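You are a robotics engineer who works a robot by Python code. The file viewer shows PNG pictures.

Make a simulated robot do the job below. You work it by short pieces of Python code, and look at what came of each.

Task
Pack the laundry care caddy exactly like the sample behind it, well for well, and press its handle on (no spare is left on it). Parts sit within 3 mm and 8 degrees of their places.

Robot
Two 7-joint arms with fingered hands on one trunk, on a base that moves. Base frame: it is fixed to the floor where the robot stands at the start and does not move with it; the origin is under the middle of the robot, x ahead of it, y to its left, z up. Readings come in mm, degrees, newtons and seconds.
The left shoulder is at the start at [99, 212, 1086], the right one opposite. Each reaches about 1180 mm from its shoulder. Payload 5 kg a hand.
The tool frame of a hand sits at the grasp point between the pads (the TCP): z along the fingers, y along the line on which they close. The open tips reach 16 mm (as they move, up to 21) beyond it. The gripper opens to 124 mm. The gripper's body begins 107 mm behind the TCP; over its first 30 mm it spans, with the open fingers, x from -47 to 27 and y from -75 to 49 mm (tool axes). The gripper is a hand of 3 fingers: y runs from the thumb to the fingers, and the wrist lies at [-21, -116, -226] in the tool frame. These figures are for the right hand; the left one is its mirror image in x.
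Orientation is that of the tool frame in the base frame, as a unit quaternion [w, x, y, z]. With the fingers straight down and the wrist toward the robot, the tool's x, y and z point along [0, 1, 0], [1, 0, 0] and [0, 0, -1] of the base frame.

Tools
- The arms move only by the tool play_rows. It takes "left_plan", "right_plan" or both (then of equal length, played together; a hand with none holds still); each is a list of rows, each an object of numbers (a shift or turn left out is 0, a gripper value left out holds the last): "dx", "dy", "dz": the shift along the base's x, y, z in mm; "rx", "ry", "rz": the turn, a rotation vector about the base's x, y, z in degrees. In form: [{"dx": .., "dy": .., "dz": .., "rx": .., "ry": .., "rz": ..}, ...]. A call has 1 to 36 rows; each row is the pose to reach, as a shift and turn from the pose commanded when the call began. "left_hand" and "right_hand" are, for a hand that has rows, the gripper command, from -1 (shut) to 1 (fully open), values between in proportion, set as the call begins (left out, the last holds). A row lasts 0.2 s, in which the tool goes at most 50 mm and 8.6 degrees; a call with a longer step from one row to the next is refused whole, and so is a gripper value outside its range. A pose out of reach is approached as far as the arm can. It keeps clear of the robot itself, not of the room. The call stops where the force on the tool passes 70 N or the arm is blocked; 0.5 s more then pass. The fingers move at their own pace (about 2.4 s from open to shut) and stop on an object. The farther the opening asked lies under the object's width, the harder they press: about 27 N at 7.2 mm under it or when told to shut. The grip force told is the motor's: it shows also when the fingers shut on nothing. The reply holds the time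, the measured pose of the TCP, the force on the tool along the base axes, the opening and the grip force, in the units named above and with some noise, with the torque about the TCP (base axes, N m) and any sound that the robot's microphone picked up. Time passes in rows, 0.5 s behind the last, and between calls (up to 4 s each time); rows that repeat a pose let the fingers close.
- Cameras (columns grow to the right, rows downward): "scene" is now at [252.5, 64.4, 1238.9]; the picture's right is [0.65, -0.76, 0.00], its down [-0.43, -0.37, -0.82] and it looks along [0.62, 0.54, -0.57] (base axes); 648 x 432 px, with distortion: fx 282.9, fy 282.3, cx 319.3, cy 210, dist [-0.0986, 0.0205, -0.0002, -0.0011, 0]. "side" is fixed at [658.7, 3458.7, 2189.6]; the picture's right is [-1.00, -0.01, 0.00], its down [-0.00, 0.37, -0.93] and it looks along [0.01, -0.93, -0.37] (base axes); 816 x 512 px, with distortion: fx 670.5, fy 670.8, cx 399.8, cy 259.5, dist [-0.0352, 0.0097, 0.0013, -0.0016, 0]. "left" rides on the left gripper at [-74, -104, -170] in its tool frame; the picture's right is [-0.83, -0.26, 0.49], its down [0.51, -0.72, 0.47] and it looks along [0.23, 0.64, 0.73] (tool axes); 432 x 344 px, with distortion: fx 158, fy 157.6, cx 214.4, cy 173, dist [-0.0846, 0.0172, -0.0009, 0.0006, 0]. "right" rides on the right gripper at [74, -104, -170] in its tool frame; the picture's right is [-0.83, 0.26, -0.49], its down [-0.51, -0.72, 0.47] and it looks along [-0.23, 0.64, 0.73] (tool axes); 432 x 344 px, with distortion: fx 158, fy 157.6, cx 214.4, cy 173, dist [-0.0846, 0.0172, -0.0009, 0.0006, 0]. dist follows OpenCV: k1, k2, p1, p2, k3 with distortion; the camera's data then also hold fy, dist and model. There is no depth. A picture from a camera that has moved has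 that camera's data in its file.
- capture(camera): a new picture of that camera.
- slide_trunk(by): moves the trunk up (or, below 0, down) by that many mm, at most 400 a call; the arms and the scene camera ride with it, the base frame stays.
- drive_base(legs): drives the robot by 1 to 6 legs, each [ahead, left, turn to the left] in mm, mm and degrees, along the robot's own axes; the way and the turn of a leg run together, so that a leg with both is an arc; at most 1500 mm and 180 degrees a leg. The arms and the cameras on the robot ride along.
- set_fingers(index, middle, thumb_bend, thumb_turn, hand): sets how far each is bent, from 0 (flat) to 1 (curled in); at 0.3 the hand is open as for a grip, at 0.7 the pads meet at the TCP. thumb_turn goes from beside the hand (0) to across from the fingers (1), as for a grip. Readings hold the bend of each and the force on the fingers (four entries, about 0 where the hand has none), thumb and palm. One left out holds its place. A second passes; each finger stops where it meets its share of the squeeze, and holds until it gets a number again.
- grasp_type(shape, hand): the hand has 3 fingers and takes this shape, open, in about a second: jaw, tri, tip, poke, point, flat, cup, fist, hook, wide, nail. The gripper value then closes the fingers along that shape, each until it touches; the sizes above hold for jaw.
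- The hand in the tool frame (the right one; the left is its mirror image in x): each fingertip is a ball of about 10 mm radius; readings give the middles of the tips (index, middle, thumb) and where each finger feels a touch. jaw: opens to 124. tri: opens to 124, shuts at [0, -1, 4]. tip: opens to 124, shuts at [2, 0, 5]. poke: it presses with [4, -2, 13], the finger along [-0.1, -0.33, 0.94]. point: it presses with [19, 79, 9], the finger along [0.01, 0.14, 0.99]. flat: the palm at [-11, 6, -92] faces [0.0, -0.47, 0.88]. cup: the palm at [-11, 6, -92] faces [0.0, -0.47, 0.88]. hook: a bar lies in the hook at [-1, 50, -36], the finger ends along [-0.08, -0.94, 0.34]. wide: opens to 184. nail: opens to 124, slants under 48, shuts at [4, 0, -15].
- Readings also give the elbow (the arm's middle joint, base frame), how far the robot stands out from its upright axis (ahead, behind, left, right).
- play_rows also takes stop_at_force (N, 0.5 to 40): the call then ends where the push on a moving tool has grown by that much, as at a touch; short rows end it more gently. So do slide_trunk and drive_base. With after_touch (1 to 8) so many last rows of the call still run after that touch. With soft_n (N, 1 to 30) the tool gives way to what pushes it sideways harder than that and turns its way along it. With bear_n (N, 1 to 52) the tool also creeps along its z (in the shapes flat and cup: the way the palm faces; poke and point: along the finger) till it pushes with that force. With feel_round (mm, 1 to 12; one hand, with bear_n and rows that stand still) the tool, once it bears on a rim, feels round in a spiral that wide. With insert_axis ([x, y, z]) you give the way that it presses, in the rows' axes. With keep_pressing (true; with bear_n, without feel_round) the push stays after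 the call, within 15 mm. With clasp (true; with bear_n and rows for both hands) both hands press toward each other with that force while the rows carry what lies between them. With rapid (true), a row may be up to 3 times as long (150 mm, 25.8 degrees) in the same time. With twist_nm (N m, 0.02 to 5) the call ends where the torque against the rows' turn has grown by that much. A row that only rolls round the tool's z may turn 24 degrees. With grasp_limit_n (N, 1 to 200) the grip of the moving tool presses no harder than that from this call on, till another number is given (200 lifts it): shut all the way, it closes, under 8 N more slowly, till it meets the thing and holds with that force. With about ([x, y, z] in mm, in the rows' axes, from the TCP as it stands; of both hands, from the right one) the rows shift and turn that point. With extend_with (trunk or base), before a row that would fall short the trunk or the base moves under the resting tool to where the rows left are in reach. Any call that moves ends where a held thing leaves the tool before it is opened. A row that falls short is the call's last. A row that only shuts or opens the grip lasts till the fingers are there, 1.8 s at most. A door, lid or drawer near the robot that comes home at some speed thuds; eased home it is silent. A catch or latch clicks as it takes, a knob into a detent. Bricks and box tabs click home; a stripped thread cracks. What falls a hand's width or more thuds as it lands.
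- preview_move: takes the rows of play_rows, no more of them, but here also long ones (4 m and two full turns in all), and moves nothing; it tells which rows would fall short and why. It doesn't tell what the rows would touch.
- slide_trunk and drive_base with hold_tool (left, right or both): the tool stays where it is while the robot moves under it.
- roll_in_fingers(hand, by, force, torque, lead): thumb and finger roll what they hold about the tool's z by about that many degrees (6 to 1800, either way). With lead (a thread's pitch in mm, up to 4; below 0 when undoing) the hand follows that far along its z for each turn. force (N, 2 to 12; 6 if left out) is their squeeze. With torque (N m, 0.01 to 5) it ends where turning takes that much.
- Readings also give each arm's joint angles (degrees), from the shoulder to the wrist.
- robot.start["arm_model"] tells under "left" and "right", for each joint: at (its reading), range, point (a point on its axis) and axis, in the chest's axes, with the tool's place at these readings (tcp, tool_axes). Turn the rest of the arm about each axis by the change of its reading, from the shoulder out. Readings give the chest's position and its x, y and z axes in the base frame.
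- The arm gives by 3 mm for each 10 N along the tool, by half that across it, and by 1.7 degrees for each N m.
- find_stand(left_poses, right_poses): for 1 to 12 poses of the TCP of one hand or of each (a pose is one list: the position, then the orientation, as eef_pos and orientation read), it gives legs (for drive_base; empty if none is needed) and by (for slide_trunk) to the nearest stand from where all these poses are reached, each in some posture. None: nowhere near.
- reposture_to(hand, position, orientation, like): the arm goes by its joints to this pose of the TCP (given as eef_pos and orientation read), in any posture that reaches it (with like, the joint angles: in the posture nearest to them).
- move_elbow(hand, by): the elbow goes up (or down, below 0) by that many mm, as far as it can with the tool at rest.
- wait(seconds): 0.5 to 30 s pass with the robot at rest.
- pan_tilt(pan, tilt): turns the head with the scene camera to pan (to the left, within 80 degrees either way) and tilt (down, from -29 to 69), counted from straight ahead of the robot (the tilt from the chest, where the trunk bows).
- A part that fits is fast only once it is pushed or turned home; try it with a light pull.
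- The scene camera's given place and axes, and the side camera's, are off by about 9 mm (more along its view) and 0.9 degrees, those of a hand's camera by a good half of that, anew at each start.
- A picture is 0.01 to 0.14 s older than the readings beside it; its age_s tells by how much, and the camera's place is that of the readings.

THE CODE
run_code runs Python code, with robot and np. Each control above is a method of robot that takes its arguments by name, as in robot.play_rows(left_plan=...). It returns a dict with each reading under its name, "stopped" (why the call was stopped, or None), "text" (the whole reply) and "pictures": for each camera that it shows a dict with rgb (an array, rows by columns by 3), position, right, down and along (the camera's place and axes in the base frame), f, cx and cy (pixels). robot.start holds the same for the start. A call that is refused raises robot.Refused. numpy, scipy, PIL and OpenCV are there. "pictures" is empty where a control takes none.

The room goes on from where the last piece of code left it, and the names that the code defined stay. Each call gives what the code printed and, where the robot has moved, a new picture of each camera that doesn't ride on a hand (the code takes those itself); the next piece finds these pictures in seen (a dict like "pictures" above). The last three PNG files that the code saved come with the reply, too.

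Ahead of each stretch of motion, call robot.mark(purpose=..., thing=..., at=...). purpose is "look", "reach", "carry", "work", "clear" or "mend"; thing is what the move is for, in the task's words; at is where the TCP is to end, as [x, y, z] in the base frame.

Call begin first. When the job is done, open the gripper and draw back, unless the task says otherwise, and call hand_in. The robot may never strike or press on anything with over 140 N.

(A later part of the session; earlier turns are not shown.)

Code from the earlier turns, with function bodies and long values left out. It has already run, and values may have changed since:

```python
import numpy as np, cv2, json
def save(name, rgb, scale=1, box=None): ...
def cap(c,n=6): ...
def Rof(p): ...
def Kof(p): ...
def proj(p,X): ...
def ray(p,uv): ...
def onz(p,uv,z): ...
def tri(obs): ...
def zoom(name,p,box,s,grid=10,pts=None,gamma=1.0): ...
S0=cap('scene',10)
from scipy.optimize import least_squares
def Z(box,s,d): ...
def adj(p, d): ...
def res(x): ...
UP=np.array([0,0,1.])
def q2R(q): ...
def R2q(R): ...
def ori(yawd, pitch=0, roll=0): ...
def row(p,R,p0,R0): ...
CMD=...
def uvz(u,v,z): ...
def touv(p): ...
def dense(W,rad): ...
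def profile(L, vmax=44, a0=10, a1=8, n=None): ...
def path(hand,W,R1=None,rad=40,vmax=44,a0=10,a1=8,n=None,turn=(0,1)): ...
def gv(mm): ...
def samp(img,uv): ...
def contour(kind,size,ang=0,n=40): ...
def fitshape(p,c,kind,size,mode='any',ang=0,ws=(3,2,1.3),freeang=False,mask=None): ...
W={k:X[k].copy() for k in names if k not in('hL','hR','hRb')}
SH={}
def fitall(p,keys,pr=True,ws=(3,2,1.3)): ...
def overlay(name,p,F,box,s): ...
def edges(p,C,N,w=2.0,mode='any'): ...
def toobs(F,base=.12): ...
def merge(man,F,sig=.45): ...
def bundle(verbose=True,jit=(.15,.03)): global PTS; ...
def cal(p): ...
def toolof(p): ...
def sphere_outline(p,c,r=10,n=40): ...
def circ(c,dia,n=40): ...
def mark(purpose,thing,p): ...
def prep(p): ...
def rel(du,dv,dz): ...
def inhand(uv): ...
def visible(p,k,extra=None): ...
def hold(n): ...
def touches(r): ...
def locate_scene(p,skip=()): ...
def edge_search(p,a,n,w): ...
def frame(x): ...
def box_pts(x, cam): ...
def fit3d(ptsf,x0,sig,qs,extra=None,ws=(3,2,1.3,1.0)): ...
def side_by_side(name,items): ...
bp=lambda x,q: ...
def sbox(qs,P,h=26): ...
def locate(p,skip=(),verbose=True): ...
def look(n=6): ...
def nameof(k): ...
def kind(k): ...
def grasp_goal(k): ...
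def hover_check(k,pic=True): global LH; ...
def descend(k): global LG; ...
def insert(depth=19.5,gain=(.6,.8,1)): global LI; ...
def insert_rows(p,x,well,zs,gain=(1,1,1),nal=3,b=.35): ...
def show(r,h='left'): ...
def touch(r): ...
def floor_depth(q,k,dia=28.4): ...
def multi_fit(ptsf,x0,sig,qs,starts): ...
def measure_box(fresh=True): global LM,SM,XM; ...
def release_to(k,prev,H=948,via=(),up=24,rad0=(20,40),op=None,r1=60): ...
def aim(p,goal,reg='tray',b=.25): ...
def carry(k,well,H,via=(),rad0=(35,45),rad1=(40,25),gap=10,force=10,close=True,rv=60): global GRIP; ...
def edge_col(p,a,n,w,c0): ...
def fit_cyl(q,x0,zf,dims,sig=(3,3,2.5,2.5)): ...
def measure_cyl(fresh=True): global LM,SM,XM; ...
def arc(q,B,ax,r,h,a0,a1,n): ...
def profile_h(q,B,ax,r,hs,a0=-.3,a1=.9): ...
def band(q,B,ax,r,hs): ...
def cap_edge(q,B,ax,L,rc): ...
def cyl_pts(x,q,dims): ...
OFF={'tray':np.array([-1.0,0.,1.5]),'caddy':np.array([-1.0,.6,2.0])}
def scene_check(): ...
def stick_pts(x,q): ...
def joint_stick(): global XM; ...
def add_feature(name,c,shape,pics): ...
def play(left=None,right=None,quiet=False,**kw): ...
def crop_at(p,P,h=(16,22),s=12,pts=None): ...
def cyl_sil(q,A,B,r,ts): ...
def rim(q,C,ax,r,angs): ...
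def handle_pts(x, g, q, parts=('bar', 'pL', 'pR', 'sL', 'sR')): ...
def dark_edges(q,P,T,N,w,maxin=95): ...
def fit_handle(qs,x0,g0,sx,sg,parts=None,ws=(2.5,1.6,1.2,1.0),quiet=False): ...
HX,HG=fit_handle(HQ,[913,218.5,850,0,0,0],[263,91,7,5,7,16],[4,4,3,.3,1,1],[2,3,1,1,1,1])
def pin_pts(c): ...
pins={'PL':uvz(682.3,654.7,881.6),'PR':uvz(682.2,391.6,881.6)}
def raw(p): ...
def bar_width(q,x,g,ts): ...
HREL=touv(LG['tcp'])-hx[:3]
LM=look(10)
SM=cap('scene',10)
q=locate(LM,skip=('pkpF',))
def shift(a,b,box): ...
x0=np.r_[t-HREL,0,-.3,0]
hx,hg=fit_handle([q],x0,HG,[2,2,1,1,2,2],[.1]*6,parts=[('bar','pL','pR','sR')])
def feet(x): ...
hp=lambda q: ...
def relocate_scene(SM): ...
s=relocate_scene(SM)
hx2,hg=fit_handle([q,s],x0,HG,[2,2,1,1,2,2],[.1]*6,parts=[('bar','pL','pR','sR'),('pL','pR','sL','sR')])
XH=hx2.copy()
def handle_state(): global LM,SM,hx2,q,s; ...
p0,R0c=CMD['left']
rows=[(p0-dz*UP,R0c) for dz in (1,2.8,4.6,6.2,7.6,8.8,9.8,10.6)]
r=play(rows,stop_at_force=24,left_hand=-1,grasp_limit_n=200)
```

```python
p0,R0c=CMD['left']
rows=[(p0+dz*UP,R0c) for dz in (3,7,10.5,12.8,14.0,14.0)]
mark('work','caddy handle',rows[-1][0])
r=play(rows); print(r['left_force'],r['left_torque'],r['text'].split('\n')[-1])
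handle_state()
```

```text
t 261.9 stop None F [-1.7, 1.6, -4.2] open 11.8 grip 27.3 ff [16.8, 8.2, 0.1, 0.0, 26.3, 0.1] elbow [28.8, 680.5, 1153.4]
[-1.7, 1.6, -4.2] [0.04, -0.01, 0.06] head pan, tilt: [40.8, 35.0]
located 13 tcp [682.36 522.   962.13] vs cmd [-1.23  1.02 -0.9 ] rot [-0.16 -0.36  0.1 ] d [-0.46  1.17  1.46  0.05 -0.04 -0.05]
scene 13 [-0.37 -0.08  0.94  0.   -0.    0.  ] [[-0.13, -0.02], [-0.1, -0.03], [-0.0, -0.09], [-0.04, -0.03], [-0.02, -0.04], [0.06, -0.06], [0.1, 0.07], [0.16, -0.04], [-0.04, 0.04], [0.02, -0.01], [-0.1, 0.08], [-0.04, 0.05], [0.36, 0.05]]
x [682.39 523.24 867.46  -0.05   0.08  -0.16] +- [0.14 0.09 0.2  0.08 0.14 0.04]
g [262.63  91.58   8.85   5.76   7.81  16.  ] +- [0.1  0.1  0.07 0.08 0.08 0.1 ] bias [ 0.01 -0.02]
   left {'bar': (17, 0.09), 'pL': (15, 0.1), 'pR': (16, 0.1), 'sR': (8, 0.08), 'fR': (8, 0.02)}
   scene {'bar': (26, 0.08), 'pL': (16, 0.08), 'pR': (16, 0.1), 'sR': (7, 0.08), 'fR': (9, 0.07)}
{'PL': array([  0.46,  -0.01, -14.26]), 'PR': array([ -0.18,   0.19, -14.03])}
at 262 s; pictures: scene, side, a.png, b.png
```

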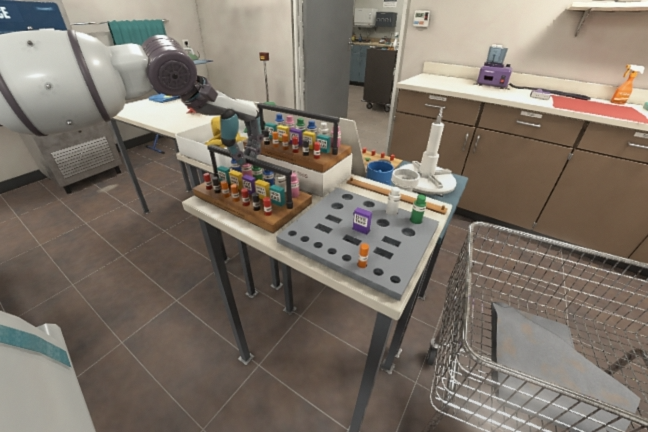

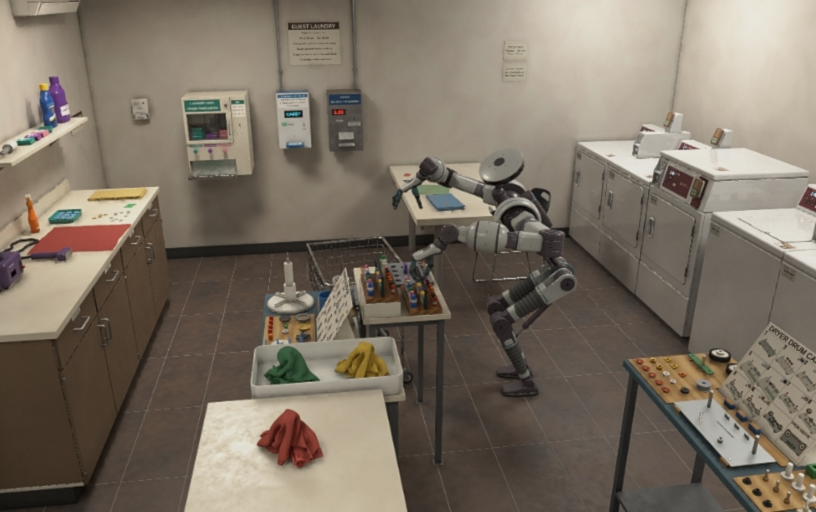

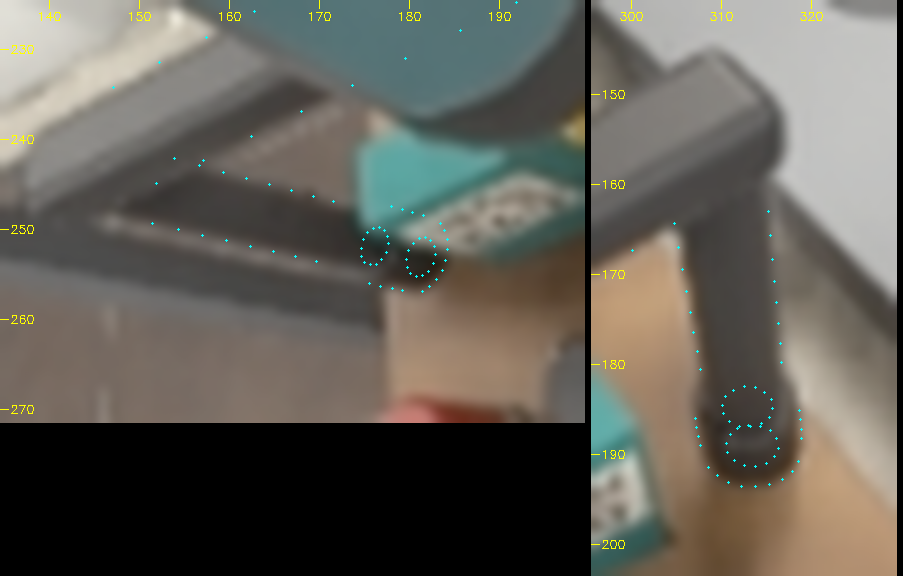

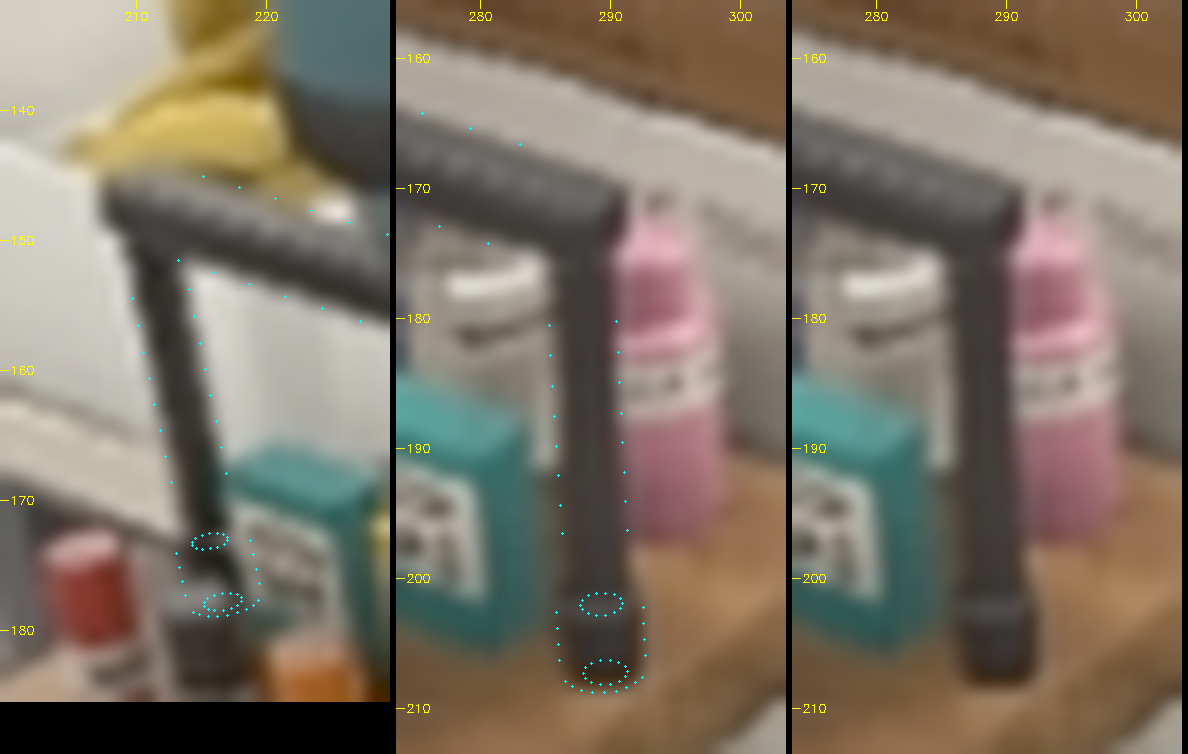

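```python
print(CMD['left'])
print(touv(CMD['left'][0]) if isinstance(CMD['left'],(list,tuple)) else '')
```

```text
(array([599.07432595, 616.29216297, 963.0312431 ]), Rotation.from_matrix(array([[-0.14851007,  0.98751585,  0.05250902],
                            [ 0.98889856,  0.14803349,  0.01287363],
                            [ 0.00493982,  0.05383796, -0.99853747]])))
[683.58779339 520.9739023  963.0312431 ]
at 262 s; pictures: none, as the robot has not moved
```

```python
tgt=rel(-110,10,120)
mark('clear','caddy handle',tgt)
p0,R0=CMD['left']
rows=[(p0+uvz(0,0,-1.5),R0)]*3
CMD['left']=(p0+uvz(0,0,-1.5),R0)
rows=rows+path('left',[rel(0,0,75),tgt],rad=45,a0=5)
print(len(rows))
r=play(rows,left_hand=gv(70))
print(r['text'])
```

```text
14
t 266.8 stop None F [0.0, 0.1, 0.4] open 69.1 grip 0.0 ff [0.0, 0.0, 0.0, 0.0, 0.0, 0.1] elbow [-66.2, 657.1, 1173.4]
t: 266.8
left_eef_pos: [487.5, 609.2, 1084.3]
left_orientation: [0.019, 0.652, 0.758, 0.022]
left_force: [0.0, 0.1, 0.4]
left_torque: [0.0, -0.02, 0.01]
left_opening: 69.1
left_gripper_force: 0.0
left_shape: jaw
left_bend: [0.47, 0.47, 0.49, 1.0]
left_finger forces: [0.0, 0.0, 0.0, 0.0, 0.0, 0.1]
left_fingertips: [[-8.1, 44.3, 5.6], [14.1, 45.2, 5.2], [0.1, -45.9, 3.7]]
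left_joint angles: [105.6, 115.6, -48.5, 120.2, 96.4, -66.9, 20.0]
left_elbow: [-66.2, 657.1, 1173.4]
right_eef_pos: [659.2, -150.7, 1059.2]
right_orientation: [0.0, 0.707, 0.707, 0.0]
right_force: [-0.1, 0.7, 0.2]
right_torque: [0.04, -0.02, 0.04]
right_opening: 123.4
right_gripper_force: 0.0
right_shape: jaw
right_bend: [0.3, 0.3, 0.3, 0.97]
right_finger forces: [0.0, 0.1, 0.0, 0.0, 0.0, 0.0]
right_fingertips: [[9.0, 70.9, 3.9], [-15.6, 72.2, 5.2], [0.5, -72.5, 2.2]]
right_joint angles: [128.5, 51.3, -65.3, 125.3, 71.0, -99.1, 67.9]
right_elbow: [420.6, -564.0, 1117.2]
left joints allow a turn about the tool's z of: [100.0, -170.0]
trunk travel left (down, up): [-277.0, 287.0]
robot x, y, heading: [0.5, -1.7, 0.2]
stands out: [755.0, 297.0, 741.0, 652.0]
chest position: [82.9, -0.1, 1102.5]
chest axes: [[0.8098, 0.0, -0.5868], [0.0, 1.0, 0.0], [0.5868, 0.0, 0.8098]]
head pan, tilt: [40.8, 35.0]
at 267 s; pictures: scene, side
```

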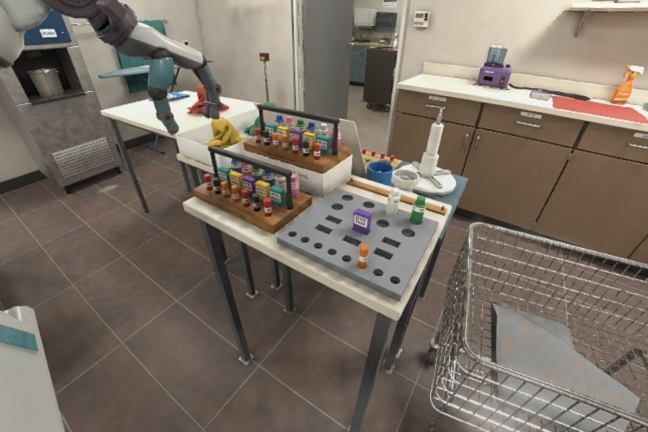

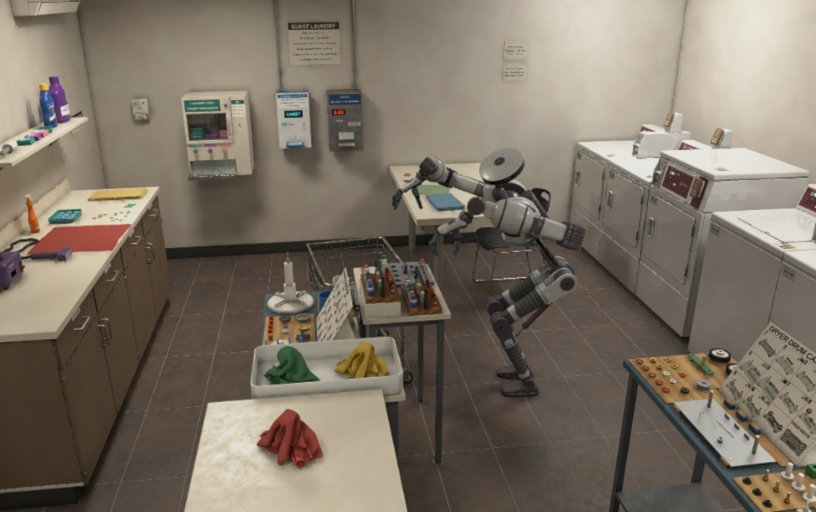

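```python
from PIL import Image
import cv2
def grab(cam,n=6):
    ims=[robot.capture(camera=cam)['pictures'][cam] for _ in range(n)]
    return np.mean([i['rgb'].astype(float) for i in ims],0).clip(0,255).astype(np.uint8), ims[-1]
s,ps=grab('scene'); l,pl=grab('left')
Image.fromarray(s[90:300,170:450]).resize((1400,1050),Image.LANCZOS).save('final_scene.png')
Image.fromarray(l).resize((1296,1032),Image.LANCZOS).save('final_left.png')
```

```text
at 267 s; pictures: final_scene.png, final_left.png
```

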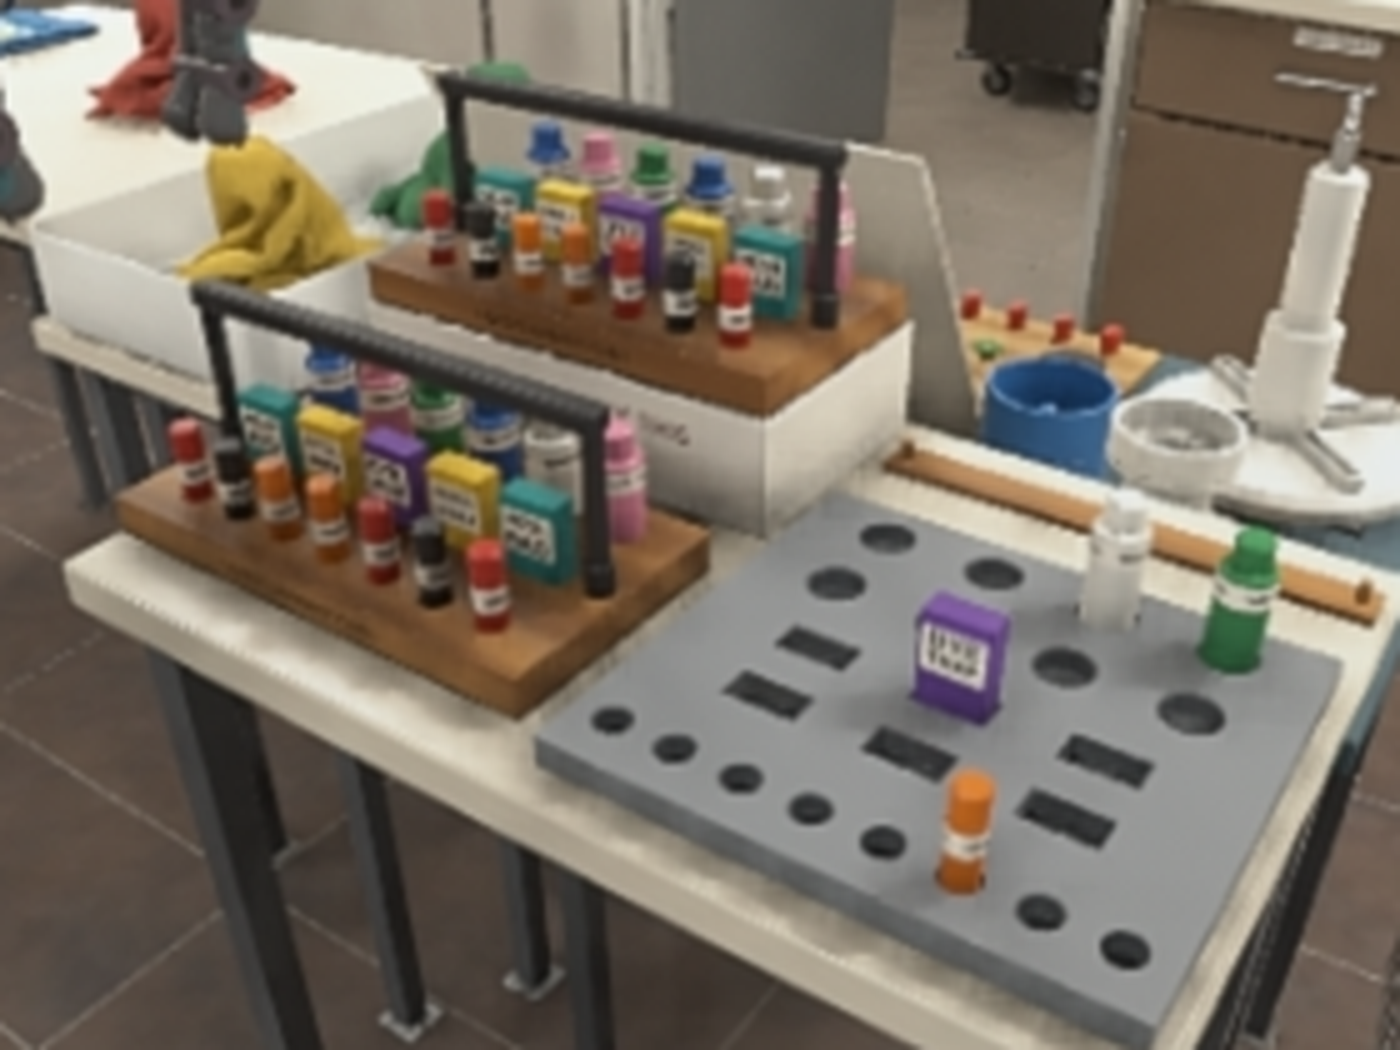

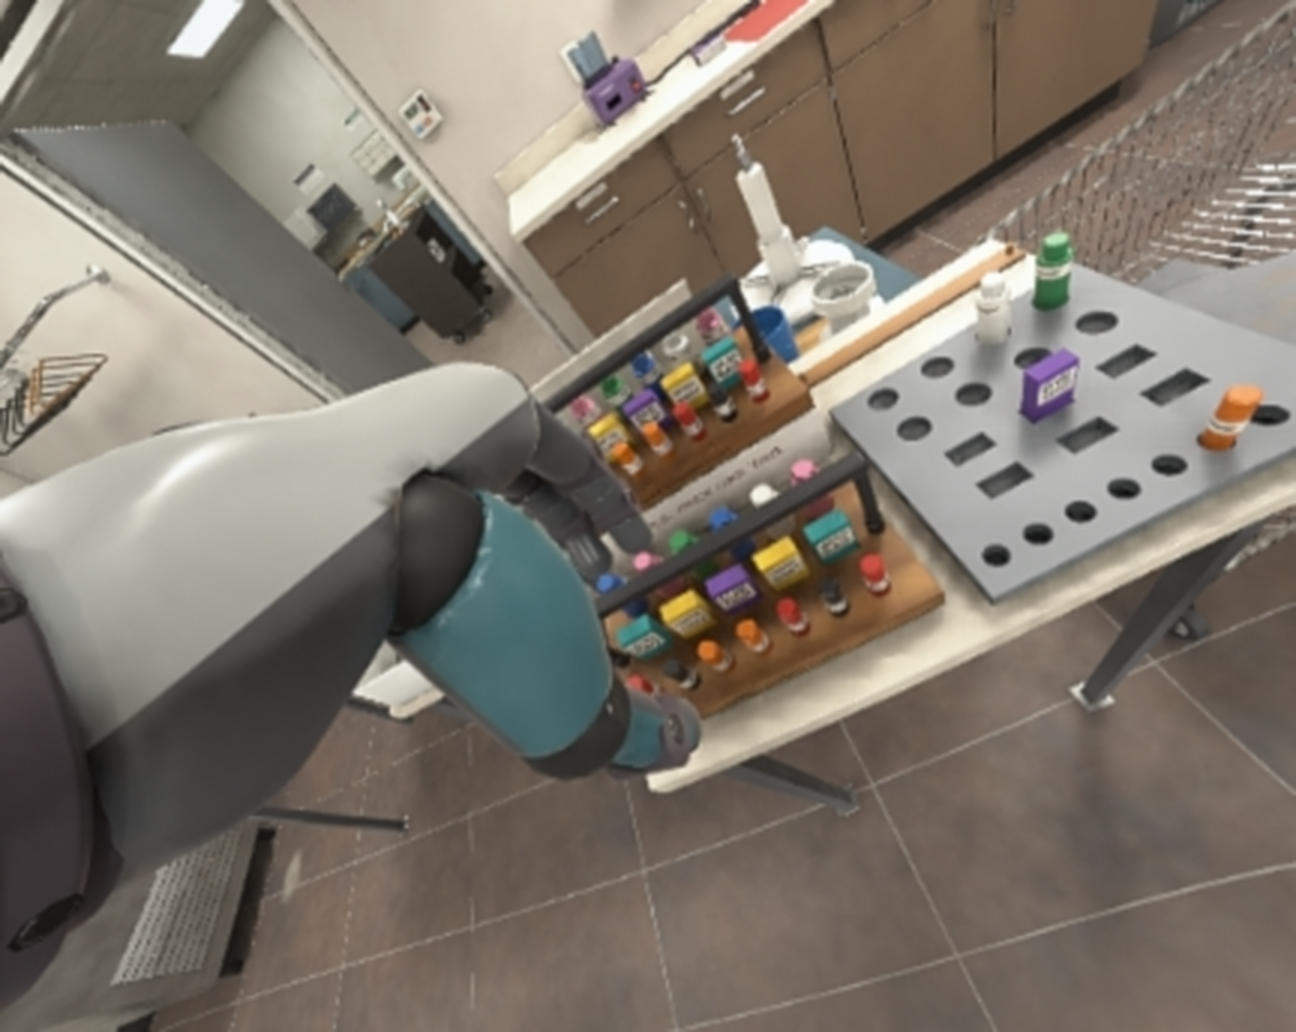

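Request:
hand_in()

```text
Handed in.
```

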